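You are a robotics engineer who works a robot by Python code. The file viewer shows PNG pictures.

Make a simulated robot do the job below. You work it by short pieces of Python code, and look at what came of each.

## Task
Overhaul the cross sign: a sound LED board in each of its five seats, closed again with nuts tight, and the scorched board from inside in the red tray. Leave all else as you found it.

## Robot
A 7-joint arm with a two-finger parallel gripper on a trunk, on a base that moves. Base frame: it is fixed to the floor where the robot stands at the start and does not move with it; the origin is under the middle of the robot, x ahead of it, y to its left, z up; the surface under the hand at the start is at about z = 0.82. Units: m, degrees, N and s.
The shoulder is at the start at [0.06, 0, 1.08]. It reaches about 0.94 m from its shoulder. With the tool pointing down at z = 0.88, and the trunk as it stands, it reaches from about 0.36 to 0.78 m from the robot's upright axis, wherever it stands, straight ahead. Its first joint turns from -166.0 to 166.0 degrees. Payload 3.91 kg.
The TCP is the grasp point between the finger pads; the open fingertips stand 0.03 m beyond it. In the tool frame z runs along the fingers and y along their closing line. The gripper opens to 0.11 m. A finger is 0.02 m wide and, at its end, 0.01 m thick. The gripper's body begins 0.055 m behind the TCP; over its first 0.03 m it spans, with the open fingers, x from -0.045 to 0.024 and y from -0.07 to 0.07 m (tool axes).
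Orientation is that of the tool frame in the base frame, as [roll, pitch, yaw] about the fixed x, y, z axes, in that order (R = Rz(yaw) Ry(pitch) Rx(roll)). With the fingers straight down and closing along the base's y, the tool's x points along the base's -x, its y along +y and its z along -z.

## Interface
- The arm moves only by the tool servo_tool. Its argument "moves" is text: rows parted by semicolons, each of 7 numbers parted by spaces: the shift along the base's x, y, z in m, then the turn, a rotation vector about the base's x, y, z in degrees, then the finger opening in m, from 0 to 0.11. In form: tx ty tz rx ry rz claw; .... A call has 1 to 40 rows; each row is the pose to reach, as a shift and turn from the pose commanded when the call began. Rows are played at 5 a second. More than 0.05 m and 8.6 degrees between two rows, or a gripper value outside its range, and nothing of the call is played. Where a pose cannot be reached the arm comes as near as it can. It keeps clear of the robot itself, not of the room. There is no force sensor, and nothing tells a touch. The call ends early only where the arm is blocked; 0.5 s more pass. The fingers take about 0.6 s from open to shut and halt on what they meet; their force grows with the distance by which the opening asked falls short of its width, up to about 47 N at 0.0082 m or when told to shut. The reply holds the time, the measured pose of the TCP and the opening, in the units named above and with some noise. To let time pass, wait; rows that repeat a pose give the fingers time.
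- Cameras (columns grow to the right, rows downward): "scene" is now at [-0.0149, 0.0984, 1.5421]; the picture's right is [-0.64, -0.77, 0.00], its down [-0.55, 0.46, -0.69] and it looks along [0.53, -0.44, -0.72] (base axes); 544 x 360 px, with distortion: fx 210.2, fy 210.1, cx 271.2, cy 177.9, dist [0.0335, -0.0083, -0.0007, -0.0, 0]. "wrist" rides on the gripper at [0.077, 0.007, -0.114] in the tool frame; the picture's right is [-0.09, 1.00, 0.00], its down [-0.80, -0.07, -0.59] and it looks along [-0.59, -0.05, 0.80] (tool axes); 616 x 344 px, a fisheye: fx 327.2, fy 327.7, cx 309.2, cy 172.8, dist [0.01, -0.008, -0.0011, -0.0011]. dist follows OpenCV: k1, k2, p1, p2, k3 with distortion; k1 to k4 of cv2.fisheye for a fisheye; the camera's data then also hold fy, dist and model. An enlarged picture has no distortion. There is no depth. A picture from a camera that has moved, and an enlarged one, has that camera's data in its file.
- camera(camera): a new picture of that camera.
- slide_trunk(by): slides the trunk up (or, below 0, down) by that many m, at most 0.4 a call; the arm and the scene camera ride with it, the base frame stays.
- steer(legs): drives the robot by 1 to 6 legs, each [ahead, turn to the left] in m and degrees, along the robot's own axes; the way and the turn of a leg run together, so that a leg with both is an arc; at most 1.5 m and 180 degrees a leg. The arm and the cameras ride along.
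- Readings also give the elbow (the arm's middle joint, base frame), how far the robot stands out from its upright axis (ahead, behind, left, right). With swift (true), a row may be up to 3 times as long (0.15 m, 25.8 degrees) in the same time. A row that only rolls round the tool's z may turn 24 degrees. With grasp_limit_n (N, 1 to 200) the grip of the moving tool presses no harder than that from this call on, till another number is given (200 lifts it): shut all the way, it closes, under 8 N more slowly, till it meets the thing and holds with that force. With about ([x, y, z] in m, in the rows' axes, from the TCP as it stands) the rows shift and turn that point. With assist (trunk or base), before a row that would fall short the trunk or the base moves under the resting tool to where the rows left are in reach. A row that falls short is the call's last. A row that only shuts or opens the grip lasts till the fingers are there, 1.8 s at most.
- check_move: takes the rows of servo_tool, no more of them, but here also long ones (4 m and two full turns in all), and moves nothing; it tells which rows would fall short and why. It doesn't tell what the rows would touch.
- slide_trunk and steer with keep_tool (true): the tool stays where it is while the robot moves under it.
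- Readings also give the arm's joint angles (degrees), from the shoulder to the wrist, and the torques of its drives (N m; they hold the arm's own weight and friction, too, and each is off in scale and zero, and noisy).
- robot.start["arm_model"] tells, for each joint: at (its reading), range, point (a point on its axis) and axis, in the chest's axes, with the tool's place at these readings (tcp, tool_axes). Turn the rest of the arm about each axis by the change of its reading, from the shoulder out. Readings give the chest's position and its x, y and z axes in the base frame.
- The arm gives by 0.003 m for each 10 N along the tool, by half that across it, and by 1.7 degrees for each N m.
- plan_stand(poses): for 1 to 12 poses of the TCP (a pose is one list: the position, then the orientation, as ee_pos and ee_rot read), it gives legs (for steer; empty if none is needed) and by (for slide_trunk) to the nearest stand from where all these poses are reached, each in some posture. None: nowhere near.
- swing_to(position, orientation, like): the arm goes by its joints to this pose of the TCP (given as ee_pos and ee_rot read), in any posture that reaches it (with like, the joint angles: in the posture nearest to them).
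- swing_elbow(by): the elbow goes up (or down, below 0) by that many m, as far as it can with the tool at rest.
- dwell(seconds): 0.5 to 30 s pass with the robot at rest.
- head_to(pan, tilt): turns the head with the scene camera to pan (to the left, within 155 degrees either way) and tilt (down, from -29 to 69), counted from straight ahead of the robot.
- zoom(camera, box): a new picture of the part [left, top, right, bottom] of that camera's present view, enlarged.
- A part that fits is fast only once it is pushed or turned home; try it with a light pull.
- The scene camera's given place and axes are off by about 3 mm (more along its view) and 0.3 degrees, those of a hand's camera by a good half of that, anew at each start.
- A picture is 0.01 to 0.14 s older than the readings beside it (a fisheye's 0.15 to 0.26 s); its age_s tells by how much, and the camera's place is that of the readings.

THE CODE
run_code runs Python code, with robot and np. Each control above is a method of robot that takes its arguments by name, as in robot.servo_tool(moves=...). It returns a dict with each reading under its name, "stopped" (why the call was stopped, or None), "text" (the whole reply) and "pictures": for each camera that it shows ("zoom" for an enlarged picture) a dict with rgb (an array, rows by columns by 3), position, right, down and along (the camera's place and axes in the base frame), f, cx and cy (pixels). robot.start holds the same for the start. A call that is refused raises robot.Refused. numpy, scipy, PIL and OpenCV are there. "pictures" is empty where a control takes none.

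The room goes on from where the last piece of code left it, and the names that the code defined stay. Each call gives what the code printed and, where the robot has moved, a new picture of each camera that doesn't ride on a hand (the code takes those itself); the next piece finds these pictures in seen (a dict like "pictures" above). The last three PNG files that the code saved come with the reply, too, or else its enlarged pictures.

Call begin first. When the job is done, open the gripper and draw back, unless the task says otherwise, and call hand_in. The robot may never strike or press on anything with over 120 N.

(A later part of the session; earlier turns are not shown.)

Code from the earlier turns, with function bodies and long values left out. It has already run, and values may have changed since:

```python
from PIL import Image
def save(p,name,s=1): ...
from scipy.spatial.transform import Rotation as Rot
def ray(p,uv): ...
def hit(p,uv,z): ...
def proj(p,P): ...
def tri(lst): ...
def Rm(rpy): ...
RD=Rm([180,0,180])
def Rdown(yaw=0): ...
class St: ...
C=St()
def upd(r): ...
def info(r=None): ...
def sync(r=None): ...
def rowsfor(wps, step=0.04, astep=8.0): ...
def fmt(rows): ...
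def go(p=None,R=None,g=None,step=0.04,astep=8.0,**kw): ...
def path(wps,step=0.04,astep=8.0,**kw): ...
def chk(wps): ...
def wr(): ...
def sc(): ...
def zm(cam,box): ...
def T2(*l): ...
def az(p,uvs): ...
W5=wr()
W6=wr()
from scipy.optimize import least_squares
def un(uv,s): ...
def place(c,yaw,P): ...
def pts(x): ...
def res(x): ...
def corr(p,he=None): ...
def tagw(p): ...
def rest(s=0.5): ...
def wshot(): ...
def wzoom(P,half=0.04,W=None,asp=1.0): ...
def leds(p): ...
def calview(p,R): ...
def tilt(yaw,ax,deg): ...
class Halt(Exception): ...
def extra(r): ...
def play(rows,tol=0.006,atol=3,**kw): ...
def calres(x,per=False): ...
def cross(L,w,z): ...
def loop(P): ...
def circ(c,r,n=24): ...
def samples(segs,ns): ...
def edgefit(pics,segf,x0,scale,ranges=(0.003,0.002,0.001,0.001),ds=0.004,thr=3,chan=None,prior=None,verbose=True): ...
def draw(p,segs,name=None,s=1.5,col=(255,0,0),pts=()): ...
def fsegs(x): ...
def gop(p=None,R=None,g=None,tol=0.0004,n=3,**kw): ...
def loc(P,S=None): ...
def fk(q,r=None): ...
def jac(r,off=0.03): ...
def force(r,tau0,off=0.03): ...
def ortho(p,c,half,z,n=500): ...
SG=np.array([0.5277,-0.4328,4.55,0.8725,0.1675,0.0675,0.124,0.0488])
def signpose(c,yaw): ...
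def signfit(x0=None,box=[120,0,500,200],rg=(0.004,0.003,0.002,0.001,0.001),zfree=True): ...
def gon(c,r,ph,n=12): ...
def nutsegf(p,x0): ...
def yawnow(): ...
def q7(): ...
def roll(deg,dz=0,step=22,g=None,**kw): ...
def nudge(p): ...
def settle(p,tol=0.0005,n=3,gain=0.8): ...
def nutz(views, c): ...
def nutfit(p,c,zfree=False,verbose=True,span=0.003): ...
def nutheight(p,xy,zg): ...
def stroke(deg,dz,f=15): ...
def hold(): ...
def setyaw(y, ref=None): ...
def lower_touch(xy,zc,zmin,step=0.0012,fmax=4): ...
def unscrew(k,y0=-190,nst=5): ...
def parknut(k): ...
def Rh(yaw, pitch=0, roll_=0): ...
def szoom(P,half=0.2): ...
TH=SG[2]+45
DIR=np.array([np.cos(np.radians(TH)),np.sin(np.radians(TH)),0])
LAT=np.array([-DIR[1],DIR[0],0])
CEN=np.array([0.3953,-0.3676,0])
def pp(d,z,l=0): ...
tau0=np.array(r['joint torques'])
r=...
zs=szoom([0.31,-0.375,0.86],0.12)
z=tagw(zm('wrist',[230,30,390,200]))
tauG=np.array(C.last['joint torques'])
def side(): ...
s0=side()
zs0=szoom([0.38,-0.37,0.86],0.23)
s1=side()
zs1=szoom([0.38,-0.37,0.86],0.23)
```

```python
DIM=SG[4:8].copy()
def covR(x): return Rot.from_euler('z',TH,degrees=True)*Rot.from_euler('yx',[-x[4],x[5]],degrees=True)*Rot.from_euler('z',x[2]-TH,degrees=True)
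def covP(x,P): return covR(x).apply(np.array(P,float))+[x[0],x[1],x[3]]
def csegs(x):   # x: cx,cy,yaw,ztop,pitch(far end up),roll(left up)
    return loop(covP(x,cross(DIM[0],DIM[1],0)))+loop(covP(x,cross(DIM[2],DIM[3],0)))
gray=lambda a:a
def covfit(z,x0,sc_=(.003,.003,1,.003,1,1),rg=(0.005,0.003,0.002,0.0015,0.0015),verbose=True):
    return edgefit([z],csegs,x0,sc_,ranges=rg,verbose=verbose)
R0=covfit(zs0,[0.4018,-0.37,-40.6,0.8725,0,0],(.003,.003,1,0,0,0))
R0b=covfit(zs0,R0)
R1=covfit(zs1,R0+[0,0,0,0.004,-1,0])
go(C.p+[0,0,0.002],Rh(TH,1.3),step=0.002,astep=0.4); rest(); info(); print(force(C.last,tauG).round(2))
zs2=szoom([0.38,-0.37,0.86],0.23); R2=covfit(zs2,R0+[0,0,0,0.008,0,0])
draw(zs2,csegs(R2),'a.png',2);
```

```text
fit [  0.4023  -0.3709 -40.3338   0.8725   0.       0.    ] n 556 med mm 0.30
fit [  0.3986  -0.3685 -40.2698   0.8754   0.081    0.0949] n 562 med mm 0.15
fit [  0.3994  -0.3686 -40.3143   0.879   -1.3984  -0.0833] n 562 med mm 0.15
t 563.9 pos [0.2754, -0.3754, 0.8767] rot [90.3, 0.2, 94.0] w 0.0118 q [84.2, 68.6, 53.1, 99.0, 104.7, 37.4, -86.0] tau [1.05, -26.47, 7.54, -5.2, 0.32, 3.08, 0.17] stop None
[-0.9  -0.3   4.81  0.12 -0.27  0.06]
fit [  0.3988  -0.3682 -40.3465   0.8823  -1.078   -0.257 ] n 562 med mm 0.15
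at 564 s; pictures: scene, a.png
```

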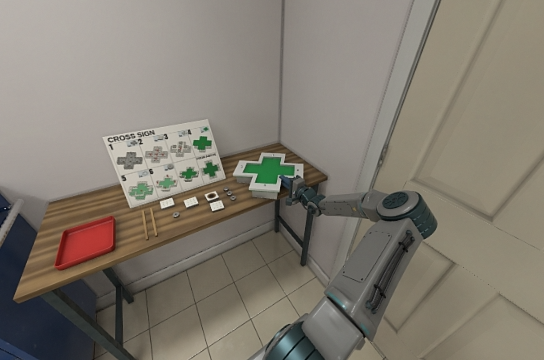

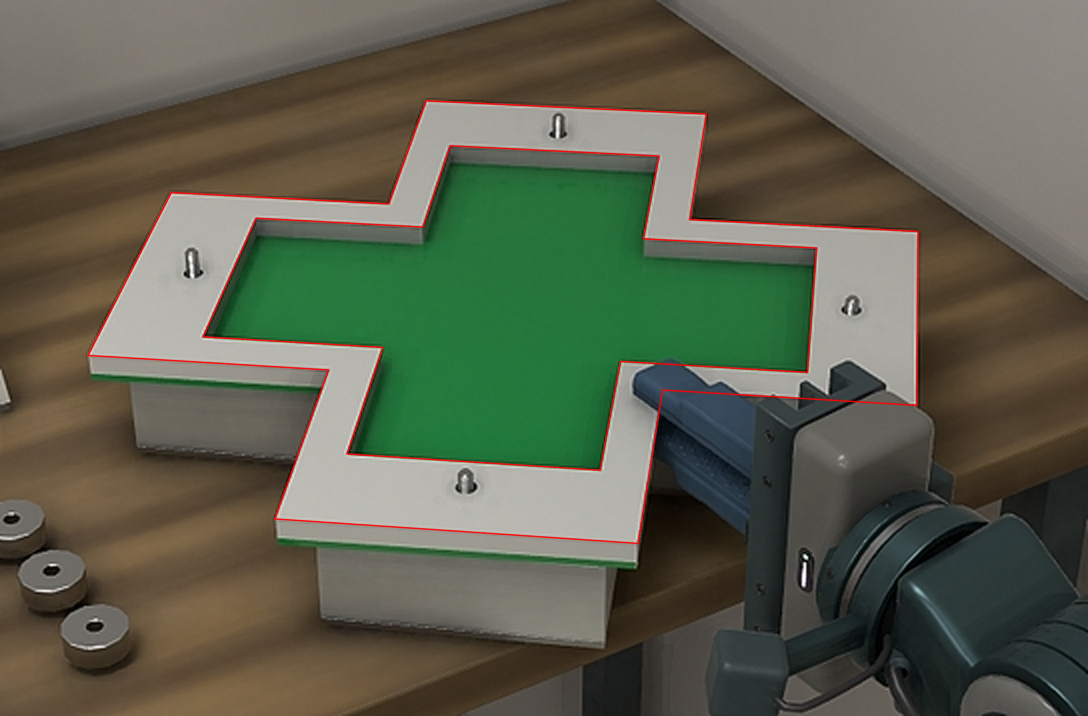

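```python
go(C.p+[0,0,0.001],Rh(TH,2.3),step=0.002,astep=0.4); rest(); 
zs=szoom([0.38,-0.37,0.86],0.23); R3=covfit(zs,R2+[0,0,0,0.002,1,0])
rest(8); info(); zs=szoom([0.38,-0.37,0.86],0.23); R4=covfit(zs,R3)
assert abs(R4[4]-R3[4])<0.5
for i in range(3):
    go(C.p+[0,0,0.008],step=0.002); rest(); print(force(C.last,tauG).round(2))
    zs=szoom([0.38,-0.37,0.86],0.23); R4=covfit(zs,R4+[0,0,0,0.008,0,0])
info(); draw(zs,csegs(R4),'a.png',2);
```

```text
fit [  0.3992  -0.369  -40.336    0.8845   0.0562  -0.1868] n 566 med mm 0.15
t 576.5 pos [0.2765, -0.3764, 0.8765] rot [89.0, 0.2, 94.0] w 0.0118 q [84.2, 69.4, 53.2, 98.7, 104.5, 38.6, -86.3] tau [1.24, -26.71, 7.53, -5.24, 0.32, 3.13, 0.16] stop None
fit [  0.3992  -0.3689 -40.3324   0.8843  -0.1582  -0.2476] n 562 med mm 0.15
[-0.03 -0.38  4.78  0.1  -0.26  0.04]
fit [  0.3989  -0.3688 -40.3261   0.8919  -0.1802  -0.2378] n 565 med mm 0.15
[-0.39 -1.14  4.35  0.13 -0.3   0.15]
fit [  0.3994  -0.3693 -40.4218   0.9     -0.2231  -0.2886] n 562 med mm 0.15
[-0.84 -0.17  4.69  0.13 -0.28  0.06]
fit [  0.3994  -0.3687 -40.3817   0.9083  -0.2396  -0.2646] n 561 med mm 0.15
t 583.8 pos [0.2759, -0.3761, 0.8994] rot [89.0, 0.2, 94.0] w 0.0118 q [84.8, 66.6, 54.2, 99.5, 105.2, 37.8, -84.6] tau [0.86, -26.51, 7.38, -5.19, 0.33, 3.08, 0.18] stop None
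at 584 s; pictures: scene, a.png
```

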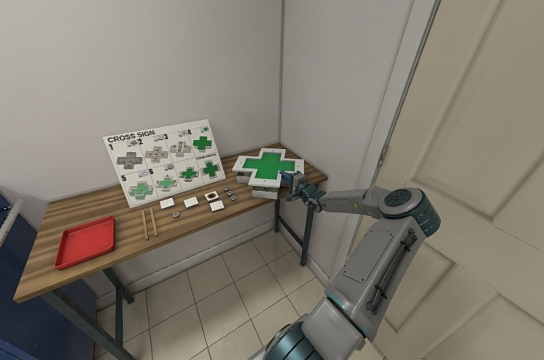

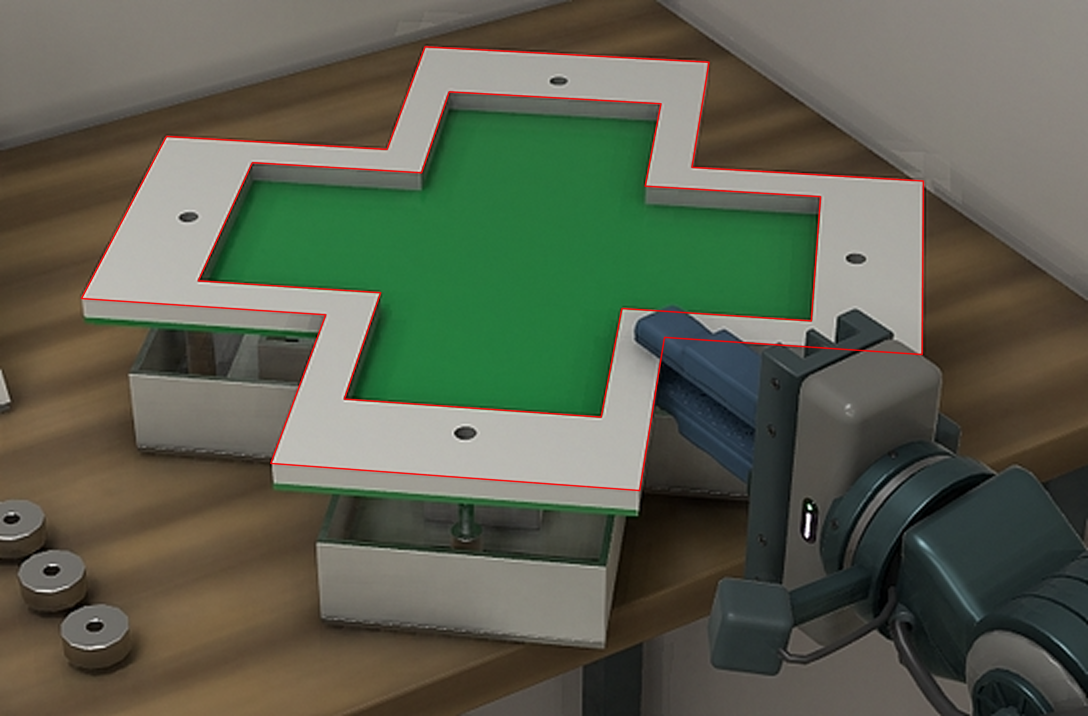

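```python
go(C.p+[0,0,0.055],step=0.008); go([0.23,-0.37,C.p[2]],step=0.01); rest(); info()
def plane(p,uvs):
    d=ray(p,uvs); n=np.cross(d[0],d[1]); n/=np.linalg.norm(n); return n,n@p['position']
n1,d1=plane(W6,un([(985,62),(950,280)],2)); n2,d2=plane(W5,un([(1215,200),(1097,472)],2))
for x in (0.35,0.5,0.65): print('handle',np.linalg.solve(np.array([n1,n2,[1,0,0]]),[d1,d2,x]))
robot.head_to(pan=10,tilt=40); zt=szoom([0.42,0.37,0.84],0.33)
x=[0.375+0.004,0.367,TH-45,0.856+0.003,0,0]
draw(zt,csegs(x),'a.png',2)
chk([(np.array(p),R,0.0) for p,R in [([0.23,-0.2,0.955],C.R),([0.23,0.0,0.955],C.R),([0.23,0.2,0.955],C.R),([0.257,0.358,0.955],C.R),([0.257,0.358,0.85],C.R)]])
```

```text
t 590.0 pos [0.2293, -0.3698, 0.9555] rot [88.9, 0.2, 94.0] w 0.0118 q [92.8, 58.5, 58.0, 107.8, 105.2, 37.8, -81.1] tau [0.87, -23.12, 7.09, -6.84, 0.44, 3.07, 0.17] stop None
handle [0.35   0.573  0.8953]
handle [0.5    0.5746 0.8897]
handle [0.65   0.5761 0.8842]
would fall short: row 2, 3, 4, 5 (row 2: joint 5 at its end (1 is at the shoulder); short by 0.044 m and 0.0 degrees; another posture of the arm reaches the last pose; with assist the robot looks for a place from which the rows are in reach)
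at 593 s; pictures: scene, a.png
```

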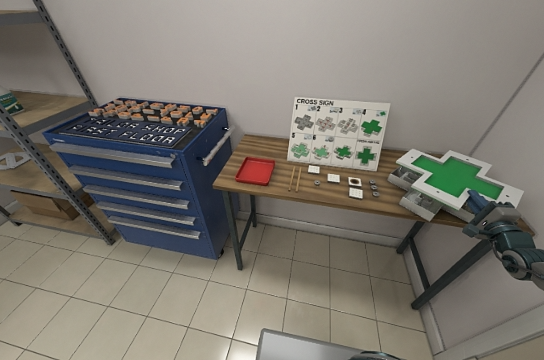

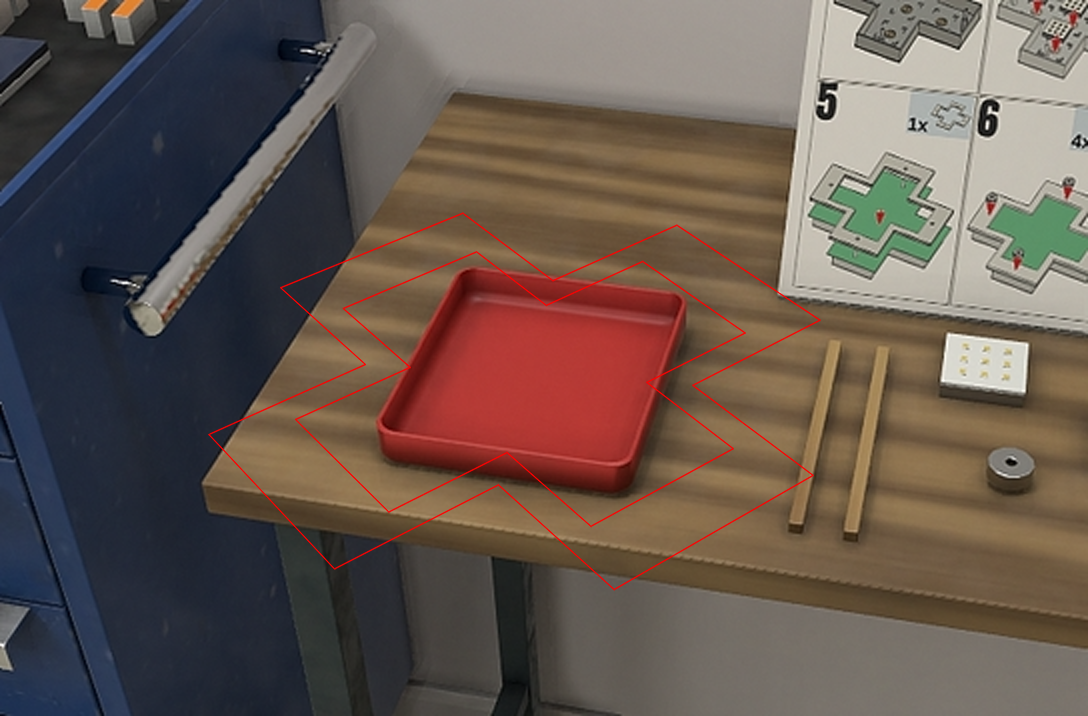

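```python
RC=C.R
WAY=[([0.23,-0.2,0.955],RC),([0.23,0.0,0.955],RC),([0.23,0.2,0.955],RC),([0.257,0.346,0.955],RC),([0.257,0.346,0.85],RC)]
def chkway(): 
    t=robot.check_move(moves=fmt([(np.array(p),R,0.0) for p,R in WAY]))['text']; print(t); return 'every row' in t
print(C.last['elbow'])
for i in range(3):
    r=upd(robot.swing_elbow(by=-0.07)); print(extra(r),r['elbow'],r['joint angles'],r['ee_pos'],r['ee_rot'],r['gripper_width'])
    if chkway(): break
robot.head_to(pan=-33,tilt=35); zs=szoom([0.35,-0.37,0.95],0.23); R5=covfit(zs,R4+[-0.046,0.006,0,0.056,0,0]); draw(zs,csegs(R5),'a.png',1.5);
```

```text
[-0.2659, -0.3357, 1.1469]
[] [-0.3035, -0.3649, 1.0784] [99.2, 71.2, 71.9, 107.9, 101.3, 23.3, -88.2] [0.2293, -0.3695, 0.9554] [88.9, 0.2, 94.0] 0.0118
would fall short: row 2, 3, 4, 5 (row 2: joint 5 at its end (1 is at the shoulder); short by 0.044 m and 0.0 degrees; another posture of the arm reaches the last pose; with assist the robot looks for a place from which the rows are in reach)
[] [-0.3197, -0.3744, 1.011] [101.8, 82.0, 82.0, 107.9, 100.8, 11.1, -95.6] [0.2296, -0.3696, 0.9554] [88.9, 0.2, 94.0] 0.0118
would fall short: row 2, 3, 4, 5 (row 2: joint 5 at its end (1 is at the shoulder); short by 0.044 m and 0.0 degrees; another posture of the arm reaches the last pose; with assist the robot looks for a place from which the rows are in reach)
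[] [-0.3289, -0.3815, 0.9561] [102.6, 86.7, 89.9, 107.8, 121.4, 2.5, -118.5] [0.2292, -0.3721, 0.9575] [88.9, 0.2, 94.0] 0.0118
would fall short: row 2, 3, 4, 5 (row 2: joint 5 at its end (1 is at the shoulder); short by 0.042 m and 1.0 degrees; another posture of the arm reaches the last pose; with assist the robot looks for a place from which the rows are in reach)
fit [  0.3525  -0.3639 -40.3333   0.9633  -0.2471  -0.2526] n 560 med mm 0.15
at 600 s; pictures: scene, a.png
```

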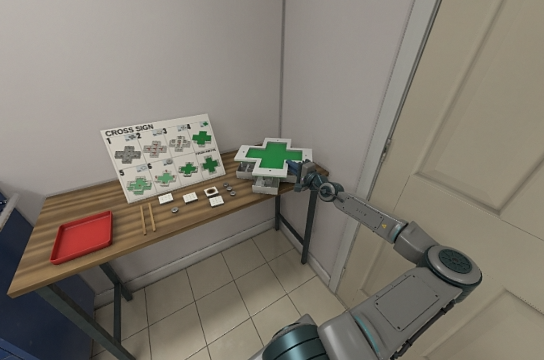

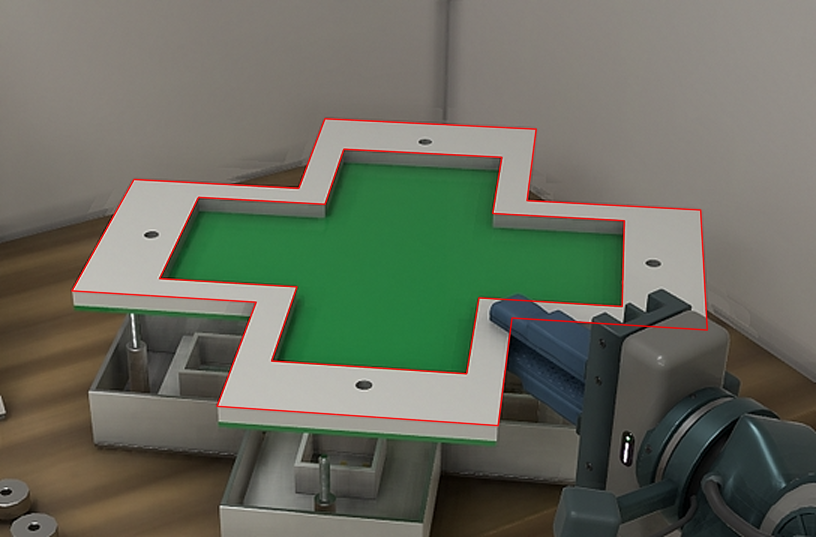

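```python
def ik(p,R,q0,w=0.001):
    def rs(q):
        t,Rt,_,_=fk(q); return np.r_[(t-p)*100,(Rt*R.inv()).as_rotvec()*30,(q-q0)*w]
    F=least_squares(rs,np.array(q0,float)); return F.x,np.abs(F.fun[:6]).max()
go(C.p+[0,0,0.04],step=0.008); rest(); info(); print(C.last['elbow'])
qn=np.array(C.last['joint angles'])
pt=np.array([0.23,-0.32,0.995]); Rt_=Rm(C.last['ee_rot'])
qt,e=ik(pt,RC,np.r_[qn[:4],0,-8,3],0.003); print(qt,e)
for s in np.linspace(0,1,9):
    t,R_,_,_=fk(qn+(qt-qn)*s); print(t,(R_*Rh(TH).inv()).as_rotvec(degrees=True).round(1))
```

```text
t 604.2 pos [0.23, -0.3704, 0.9954] rot [88.9, 0.2, 94.0] w 0.0118 q [102.6, 82.0, 91.8, 107.3, 122.6, 1.9, -114.5] tau [0.73, -22.09, 9.17, -1.77, 0.21, 2.82, 0.17] stop None
[-0.3282, -0.3764, 0.9911]
[102.1836  84.8156  94.1259 114.9719   1.3033  -8.917    4.8257] 0.00011562538468345984
[ 0.2307 -0.3688  0.9952] [ 0.  -1.1 -0.2]
[ 0.2306 -0.3566  0.991 ] [-0.  -0.1  1.6]
[ 0.2304 -0.3468  0.9864] [-0.1  1.   2.6]
[ 0.2302 -0.3395  0.9823] [-0.3  1.9  3. ]
[ 0.2303 -0.3343  0.9797] [-0.4  2.5  2.7]
[ 0.2304 -0.3307  0.9793] [-0.4  2.4  2.1]
[ 0.2306 -0.3277  0.9816] [-0.3  1.7  1.2]
[ 0.2305 -0.3245  0.9869] [-0.2  0.1  0.4]
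[ 0.23  -0.32   0.995] [ 0.2 -2.3  0. ]
at 604 s; pictures: scene
```

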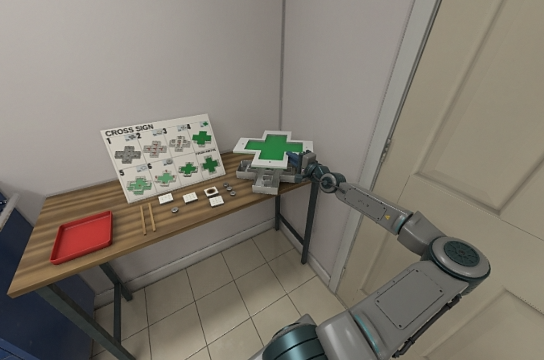

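```python
r=upd(robot.swing_to(position=[float(a) for a in pt],orientation=[float(a) for a in RC.as_euler('xyz',degrees=True)],like=[float(a) for a in qt])); print(extra(r)); rest(); info(); print(C.last['elbow'])
C.p=pt.copy(); C.R=RC
WAY=[([0.23,-0.2,0.97],RC),([0.23,0.0,0.96],RC),([0.23,0.2,0.955],RC),([0.257,0.346,0.955],RC),([0.257,0.346,0.85],RC)]
chkway()
zs=szoom([0.35,-0.32,0.99],0.23); R5=covfit(zs,R5+[0,0.05,0,0.04,0,0],rg=(0.01,0.006,0.003,0.002,0.0015)); draw(zs,csegs(R5),'a.png',1.5);
```

```text
[]
t 610.4 pos [0.2303, -0.3203, 0.9928] rot [89.0, -0.1, 94.2] w 0.0118 q [102.1, 88.1, 89.2, 115.7, 165.7, 10.0, -164.3] tau [0.98, -21.06, 9.38, 0.07, -0.07, 0.86, 0.16] stop None
[-0.3224, -0.3758, 1.0008]
would fall short: row 2, 3, 4, 5 (row 2: joint 5 at its end (1 is at the shoulder); short by 0.032 m and 0.0 degrees; another posture of the arm reaches the last pose; with assist the robot looks for a place from which the rows are in reach)
fit [  0.3525  -0.3126 -40.3405   1.0014  -0.2186  -0.1507] n 558 med mm 0.15
at 611 s; pictures: scene, a.png
```

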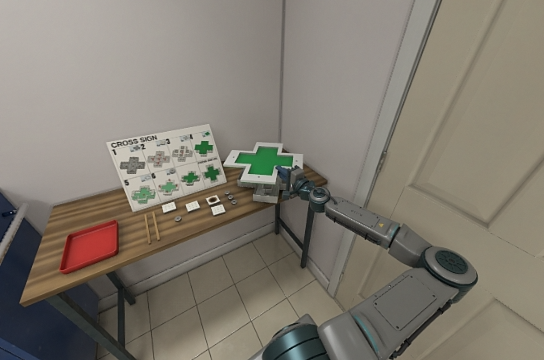

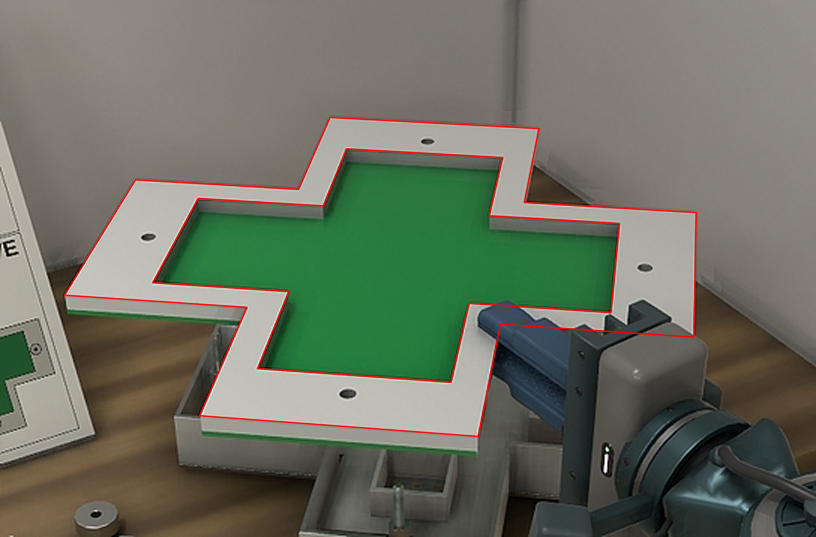

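```python
def tryrows(wps,step=0.045,astep=8):
    rows=rowsfor(wps,step,astep)
    t=robot.check_move(moves=fmt(rows[:40]))['text']; return t,len(rows)
import time; t0=time.time()
for yy in (-0.37,-0.41,-0.45):
  for dp in (-3,0,3):
    wps=[([0.23,yy,0.995],Rh(TH,2.3+2),0.0),([0.23,yy,0.995],Rh(TH,2.3+dp),0.0),([0.23,-0.25,0.995],Rh(TH,2.3+dp),0.0),([0.23,0.346,0.96],RC,0.0)]
    t,n=tryrows(wps); print(yy,dp,n,t[:110])
print(time.time()-t0)
```

```text
-0.37 -3 20 would fall short: row 11, 12, 13, 14, 15, 16, 17, 18, 19, 20 (row 11: joint 5 at its end (1 is at the shoulder
-0.37 0 20 would fall short: row 11, 12, 13, 14, 15, 16, 17, 18, 19, 20 (row 11: joint 5 at its end (1 is at the shoulder
-0.37 3 20 would fall short: row 12, 13, 14, 15, 16, 17, 18, 19, 20 (row 12: joint 5 at its end (1 is at the shoulder); s
-0.41 -3 21 would fall short: row 12, 13, 14, 15, 16, 17, 18, 19, 20, 21 (row 12: joint 5 at its end (1 is at the shoulder
-0.41 0 21 would fall short: row 12, 13, 14, 15, 16, 17, 18, 19, 20, 21 (row 12: joint 5 at its end (1 is at the shoulder
-0.41 3 21 every row is in reach
-0.45 -3 23 every row is in reach
-0.45 0 23 would fall short: row 14, 15, 16, 17, 18, 19, 20, 21, 22, 23 (row 14: joint 5 at its end (1 is at the shoulder
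-0.45 3 23 would fall short: row 15, 16, 17, 18, 19, 20, 21, 22, 23 (row 15: joint 5 at its end (1 is at the shoulder); s
10.413492679595947
at 613 s; pictures: scene
```

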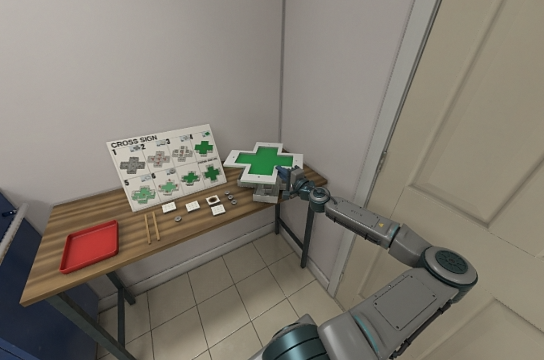

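```python
yy,dp=-0.41,3
wps=[([0.23,yy,0.995],Rh(TH,2.3+2),0.0),([0.23,yy,0.995],Rh(TH,2.3+dp),0.0),([0.23,-0.25,0.995],Rh(TH,2.3+dp),0.0)]
r=path(wps,0.045,8); rest(); info(); print(C.last['elbow'])
WAY=[([0.23,-0.2,0.98],RC),([0.23,0.0,0.96],RC),([0.23,0.2,0.955],RC),([0.257,0.346,0.955],RC),([0.257,0.346,0.85],RC)]
chkway()
zs=szoom([0.35,-0.25,0.99],0.23); R6=covfit(zs,R5+[0,0.07,0,0.006,3,0],rg=(0.01,0.006,0.003,0.002,0.0015)); draw(zs,csegs(R6),'a.png',1.5);
```

```text
t 617.6 pos [0.2295, -0.2505, 0.9946] rot [85.6, 0.0, 94.2] w 0.0118 q [98.3, 76.5, 80.7, 124.9, 143.8, 28.4, -135.8] tau [0.74, -19.1, 8.82, -1.97, -0.32, 2.15, 0.14] stop None
[-0.2972, -0.3726, 1.068]
would fall short: row 2, 3, 4, 5 (row 2: joint 5 at its end (1 is at the shoulder); short by 0.033 m and 0.0 degrees; another posture of the arm reaches the last pose; with assist the robot looks for a place from which the rows are in reach)
fit [  0.3519  -0.2428 -40.2124   1.008    2.9402  -0.1611] n 565 med mm 0.15
at 618 s; pictures: scene, a.png
```

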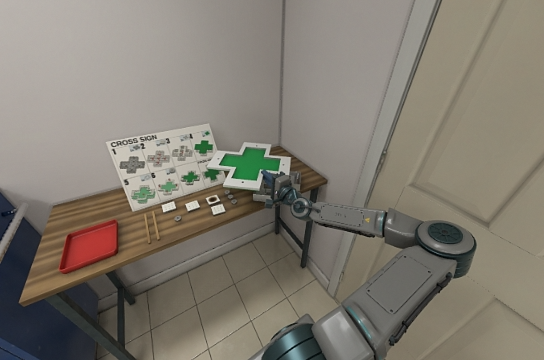

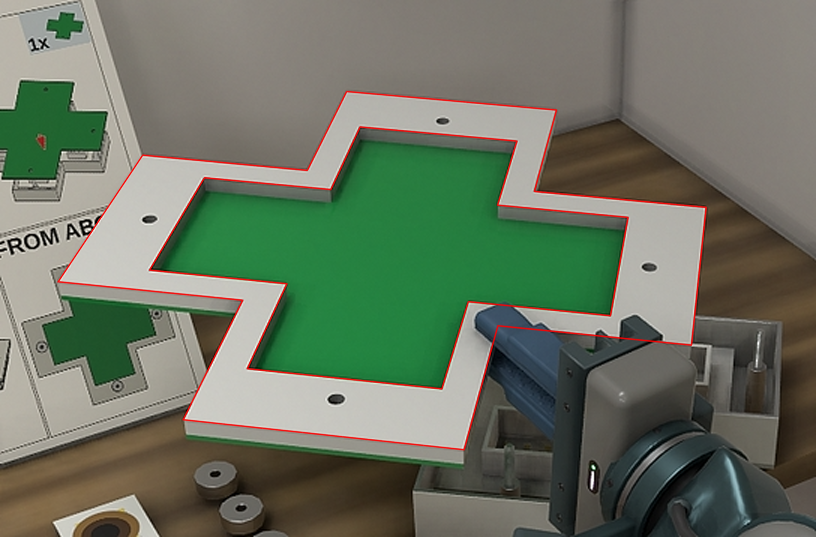

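```python
go([0.22,-0.385,1.0],Rh(TH+2,2.3),step=0.015,astep=1); rest(); info(); print(C.last['elbow'])
for i in range(4):
    q=C.last['joint angles']; _,Rt,P,A=fk(q); fdir=A[4]; pitch_f=np.degrees(np.arcsin(fdir[2])); 
    dz=(pitch_f-1.5)*0.352/57.3
    print('forearm pitch',pitch_f,'yaw',np.degrees(np.arctan2(fdir[1],fdir[0])))
    if abs(dz)<0.012: break
    r=upd(robot.swing_elbow(by=float(dz))); print(extra(r),r['elbow'],r['joint angles'],r['ee_pos'],r['ee_rot'])
```

```text
t 623.0 pos [0.2206, -0.3846, 0.9987] rot [88.7, 0.1, 96.1] w 0.0118 q [103.4, 95.2, 95.4, 105.6, 125.3, -6.8, -128.8] tau [1.0, -22.99, 9.48, 1.87, 0.34, 2.41, 0.14] stop None
[-0.3344, -0.3767, 0.956]
forearm pitch 6.568593533851632 yaw 1.8022269392616648
[] [-0.3335, -0.3775, 0.9739] [103.7, 92.6, 93.0, 105.6, 149.5, -4.7, -151.1] [0.2207, -0.3846, 0.9988] [88.7, 0.1, 96.1]
forearm pitch 3.5724908222798417 yaw 1.8272932187387947
[] [-0.3335, -0.3775, 0.9739] [103.7, 92.6, 93.0, 105.6, 149.4, -4.7, -151.0] [0.2206, -0.3845, 0.9988] [88.7, 0.1, 96.1]
forearm pitch 3.5723109690646453 yaw 1.8276518929130956
[] [-0.3335, -0.3775, 0.9739] [103.7, 92.6, 93.0, 105.6, 149.3, -4.7, -151.0] [0.2206, -0.3845, 0.9988] [88.7, 0.1, 96.1]
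forearm pitch 3.5723109690646453 yaw 1.8276518929130956
[] [-0.3335, -0.3775, 0.9739] [103.7, 92.6, 93.0, 105.6, 149.3, -4.7, -151.0] [0.2207, -0.3845, 0.9988] [88.7, 0.1, 96.1]
at 626 s; pictures: scene
```

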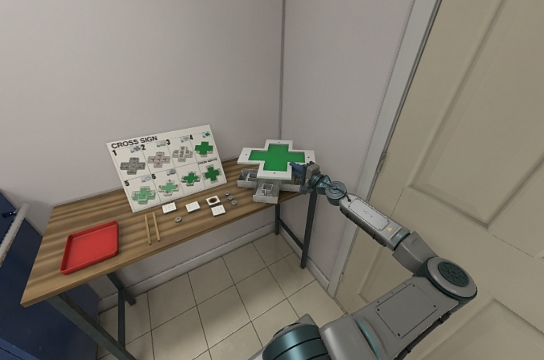

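```python
r=upd(robot.swing_elbow(by=-0.09)); print(extra(r),r['elbow'],r['joint angles'],r['ee_pos'],r['ee_rot'])
WAY=[([0.22,-0.2,0.99],RC),([0.22,0.0,0.98],RC),([0.23,0.2,0.96],RC),([0.257,0.346,0.955],RC),([0.257,0.346,0.85],RC)]
if chkway():
    go(*WAY[0],step=0.02,astep=1); info(); print(C.last['elbow']); WAY=WAY[1:]; chkway()
```

```text
[] [-0.3147, -0.366, 0.8832] [101.0, 107.5, 106.6, 105.5, 95.6, -19.8, -107.9] [0.2204, -0.3848, 0.9988] [88.7, 0.1, 96.1]
every row is in reach
t 632.1 pos [0.2209, -0.2008, 0.988] rot [88.7, 0.0, 94.3] w 0.0116 q [95.5, 110.5, 101.4, 131.9, 24.1, -34.6, -38.6] tau [1.18, -18.44, 7.61, 4.4, -0.48, 2.07, 0.11] stop None
[-0.2773, -0.3586, 0.8586]
every row is in reach
at 632 s; pictures: scene
```

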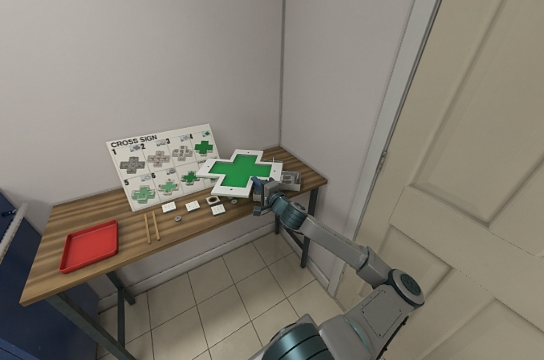

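```python
for p,R in WAY[:2]:
    go(p,R,step=0.02); print(C.last['joint angles'],C.last['elbow'],C.last['gripper_width'])
go([0.25,0.346,0.95],step=0.015); go([0.257,0.346,0.885],step=0.01); rest(); info(); print(C.last['elbow'])
robot.head_to(pan=20,tilt=38)
zs=szoom([0.39,0.355,0.87],0.28); R7=covfit(zs,[0.379,0.354,-40.3,0.893,0,0],rg=(0.012,0.008,0.005,0.003,0.002,0.0015)); draw(zs,csegs(R7),'a.png',2);
```

```text
[69.4, 100.7, 92.5, 144.3, -2.0, -70.2, -10.3] [-0.1133, -0.3363, 0.9156] 0.0116
[31.5, 101.1, 89.7, 133.1, -10.5, -96.7, -7.6] [0.0583, -0.1629, 0.9132] 0.0116
t 644.4 pos [0.2571, 0.3477, 0.8846] rot [88.7, 0.1, 94.3] w 0.0116 q [8.6, 104.9, 85.6, 109.5, -17.0, -97.1, -1.2] tau [0.93, -25.06, 8.16, 4.25, -1.49, 0.06, 0.13] stop None
[0.0847, -0.0169, 0.8852]
fit [  0.3802   0.3572 -40.0351   0.8918  -0.1948  -0.1133] n 569 med mm 0.15
at 646 s; pictures: scene, a.png
```

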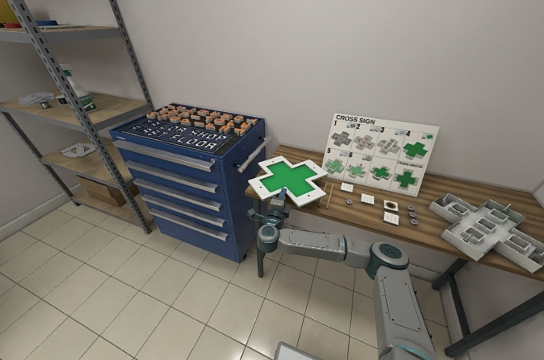

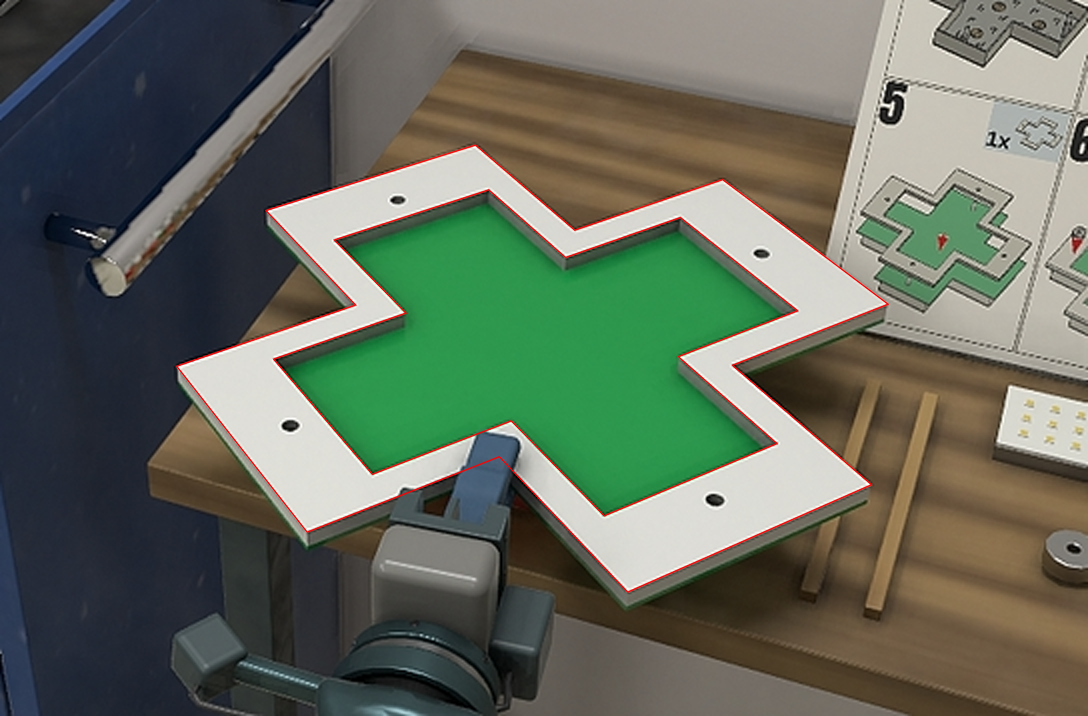

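```python
go([0.257,0.346,0.862],step=0.006); r=rest(); info(); tau0=np.array(r['joint torques'])
for zc in np.arange(0.858,0.8435,-0.0012):
    r=go([0.257,0.346,zc]); F=force(r,tau0); print(round(zc,4),r['ee_pos'],r['ee_rot'],F.round(1))
    if F[2]<-2.2: break
z=tagw(zm('wrist',[200,0,400,200])); save(z,'a.png')
```

```text
t 650.1 pos [0.2581, 0.3472, 0.8616] rot [88.7, 0.1, 94.3] w 0.0116 q [8.6, 104.0, 81.3, 108.5, -17.0, -97.4, 3.4] tau [0.88, -25.37, 8.0, 3.89, -1.52, -0.15, 0.17] stop None
0.858 [0.2568, 0.3459, 0.8587] [88.7, 0.0, 94.3] [ 0.1  0.6 -0.9  0.  -0.2 -0. ]
0.8568 [0.2572, 0.346, 0.8562] [88.7, 0.1, 94.3] [-0.7 -0.9 -0.2  0.  -0.   0.1]
0.8556 [0.2576, 0.3458, 0.8547] [88.7, 0.1, 94.3] [ 0.6  0.8 -0.6  0.  -0.1 -0.1]
0.8544 [0.2579, 0.3468, 0.8543] [88.7, 0.1, 94.3] [-0.4  0.4 -0.2  0.  -0.  -0. ]
0.8532 [0.2563, 0.346, 0.8532] [88.7, 0.1, 94.4] [ 0.4 -0.1 -0.4  0.1 -0.1  0. ]
0.852 [0.2572, 0.347, 0.8516] [88.7, 0.1, 94.3] [-0.6  0.3 -0.5  0.  -0.1 -0.1]
0.8508 [0.258, 0.3466, 0.8513] [88.5, 0.0, 94.2] [-1.5 -0.1 -1.3 -0.  -0.1 -0.1]
0.8496 [0.2565, 0.346, 0.85] [88.2, -0.1, 94.1] [-0.1  0.3 -3.1 -0.1 -0.1 -0. ]
at 655 s; pictures: scene, a.png
```

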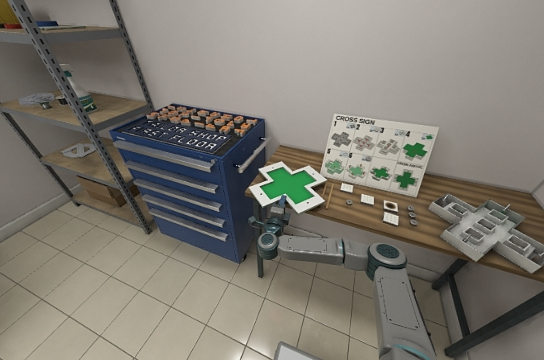

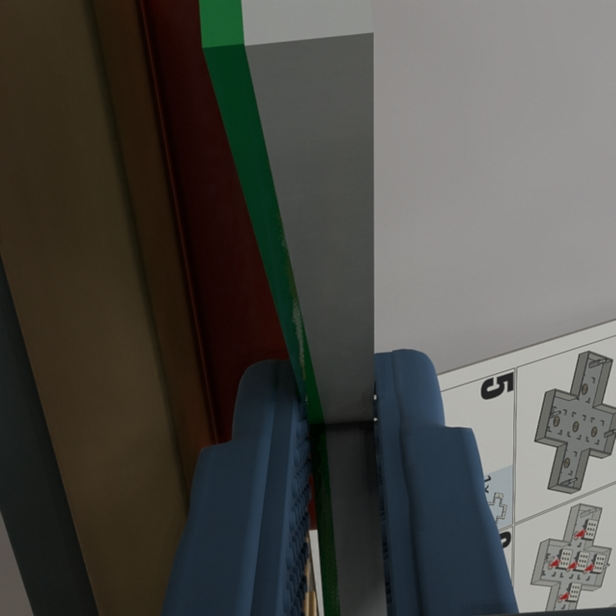

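```python
r=go([0.257,0.346,0.8508],Rh(TH,0.5),astep=0.5); r=rest(); print(r['ee_pos'],r['ee_rot'],force(r,tau0).round(1))
PARKPOSE=(np.array(r['ee_pos']),Rm(r['ee_rot']))
zp0=szoom([0.39,0.355,0.86],0.28); RP0=covfit(zp0,R7+[0,0,0,-0.034,0,0])
go(g=0.016); go(g=0.023); rest(); info()
go(C.p-DIR*0.05,step=0.006); go(C.p-DIR*0.05,step=0.02); rest()
zp1=szoom([0.39,0.355,0.86],0.28); RP1=covfit(zp1,RP0); draw(zp1,csegs(RP1),'a.png',1.6);
```

```text
[0.2572, 0.3456, 0.8511] [89.3, -0.1, 94.4] [ 0.1 -0.  -4.8 -0.1 -0.1  0. ]
fit [  0.379    0.3559 -39.955    0.8578   0.0221   0.1562] n 574 med mm 0.15
t 660.9 pos [0.2567, 0.3452, 0.8506] rot [89.4, 0.0, 94.4] w 0.0226 q [8.7, 104.6, 80.6, 108.2, -16.9, -97.1, 4.1] tau [1.11, -21.61, 6.4, 3.67, -0.53, -0.09, 0.12] stop None
fit [  0.379    0.3558 -39.9954   0.8578  -0.0233   0.1341] n 576 med mm 0.15
at 665 s; pictures: scene, a.png
```

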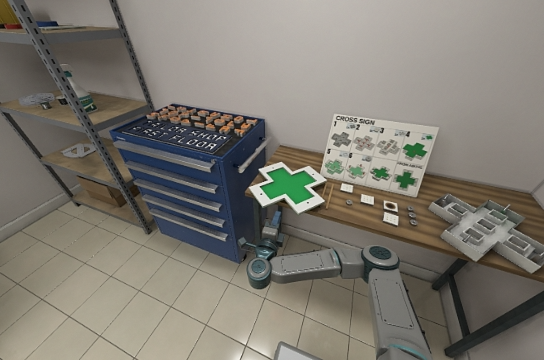

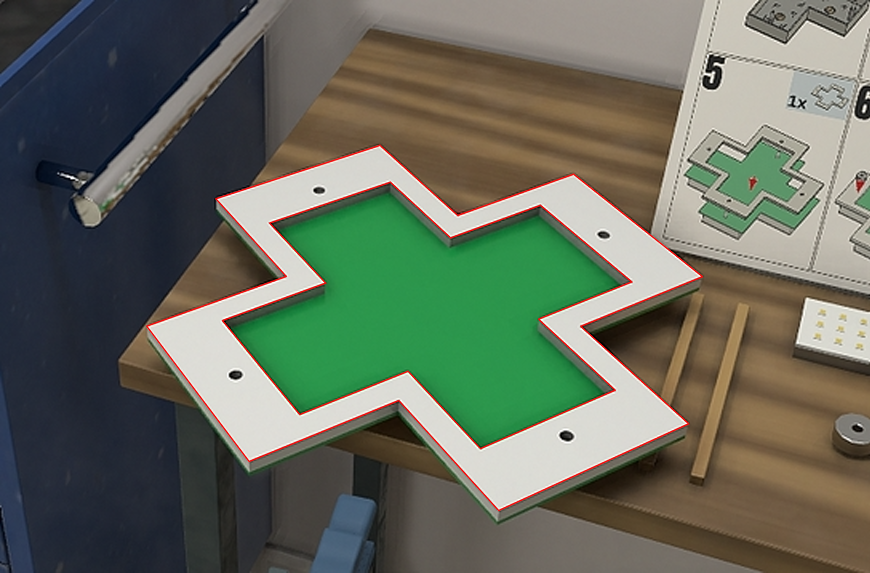

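```python
go([0.14,0.30,0.90]); go([0.16,0.2,1.0]); r=upd(robot.slide_trunk(by=0.115)); rest(); sync(); info(); print(C.last['elbow'],C.last['chest position'])
r=upd(robot.swing_to(position=[0.07,-0.12,1.10],orientation=[180,0,180],like=[35.8,5,20,120,0,55,-15])); print(extra(r)); rest(); info(); print(C.last['elbow'])
C.p=np.array([0.07,-0.12,1.10]); C.R=RD
```

```text
t 669.2 pos [0.1593, 0.1995, 1.1141] rot [89.5, 0.0, 94.3] w 0.0226 q [27.1, 103.2, 98.4, 143.7, -7.7, -110.3, -16.8] tau [1.1, -17.81, 4.84, 1.52, -0.47, 0.43, 0.18] stop None
[0.0668, -0.1336, 1.0189] [-0.3423, -0.0012, 1.1007]
[]
t 674.9 pos [0.0699, -0.1193, 1.0995] rot [-179.9, 0.1, 180.0] w 0.0226 q [38.7, 4.2, 20.8, 121.6, -1.9, 54.4, -16.7] tau [1.13, -11.13, -0.71, -9.18, 0.23, -0.02, 0.14] stop None
[-0.2267, -0.0268, 1.477]
at 675 s; pictures: scene
```

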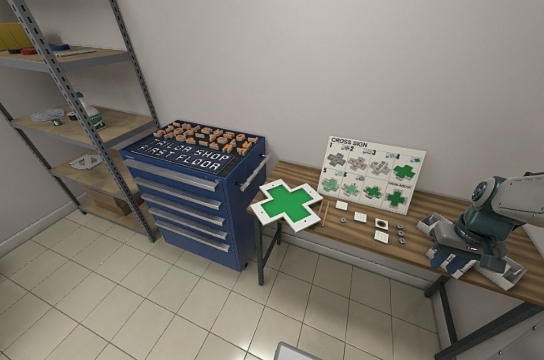

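```python
r=upd(robot.steer(legs=[[0.32,0]])); print(extra(r),r['chest position'],r['chest axes'][0]); rest(); sync()
go([0.335,-0.37,1.08],RD,g=0.11); rest(); info(); robot.head_to(pan=-35,tilt=45)
H1=tagw(zm('wrist',[150,0,470,200])); 
def hsegs(x):
    cx,cy,yaw,zt,L,w=x
    return loop(place((cx,cy),yaw,cross(L,w,zt)))
draw(H1,[],'a.png',1.8);
```

```text
[] [-0.0215, -0.0009, 1.1007] [1.0, 0.0005, -0.0003]
t 680.1 pos [0.333, -0.3711, 1.0789] rot [-180.0, 0.2, 179.9] w 0.1097 q [56.7, 19.4, 6.5, 104.4, -2.5, 56.2, -49.1] tau [0.59, -18.39, -0.53, -9.18, 0.2, -0.05, 0.23] stop None
at 682 s; pictures: scene, a.png
```

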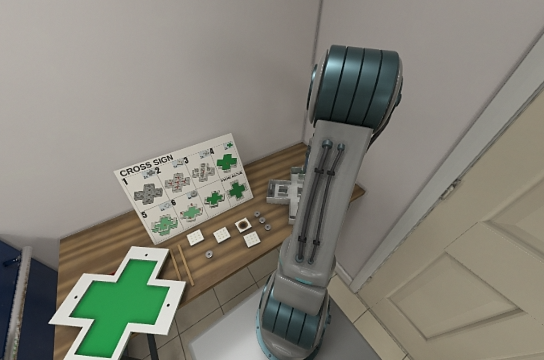

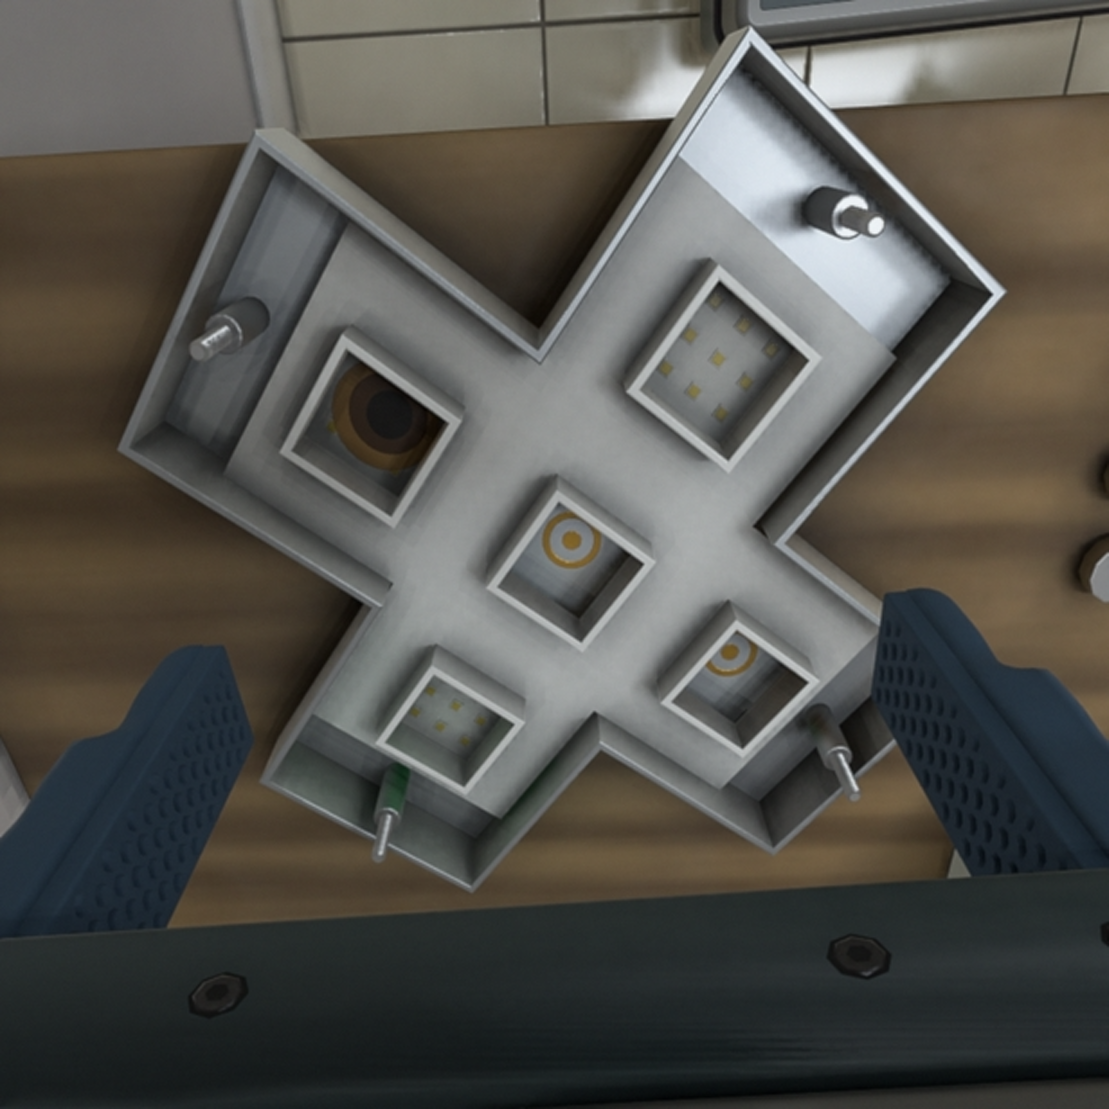

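```python
go([0.40,-0.37,1.03],Rdown(-130.7),astep=8); rest(); H2=tagw(zm('wrist',[150,0,470,200]))
h=lambda uv:un(uv,1.8)
print(hit(H1,h([(749,27),(1005,292),(257,130),(119,448),(472,893),(775,853)]),0.861))
print(hit(H1,h([(558,484),(657,561),(583,651),(487,583),(719,265),(822,358),(729,472),(626,388)]),0.858))
draw(H2,hsegs([0.3953,-0.3676,-40.8,0.861,0.156,0.0555]),'a.png',1.8);
```

```text
[[ 0.2422 -0.3088  0.861 ]
 [ 0.3135 -0.2268  0.861 ]
 [ 0.2525 -0.4487  0.861 ]
 [ 0.3347 -0.5203  0.861 ]
 [ 0.5469 -0.4279  0.861 ]
 [ 0.535  -0.2866  0.861 ]]
[[ 0.3612 -0.3712  0.858 ]
 [ 0.3926 -0.337   0.858 ]
 [ 0.4271 -0.3669  0.858 ]
 [ 0.3956 -0.4011  0.858 ]
 [ 0.2985 -0.3156  0.858 ]
 [ 0.3282 -0.2815  0.858 ]
 [ 0.3624 -0.311   0.858 ]
 [ 0.3316 -0.3459  0.858 ]]
at 686 s; pictures: scene, a.png
```

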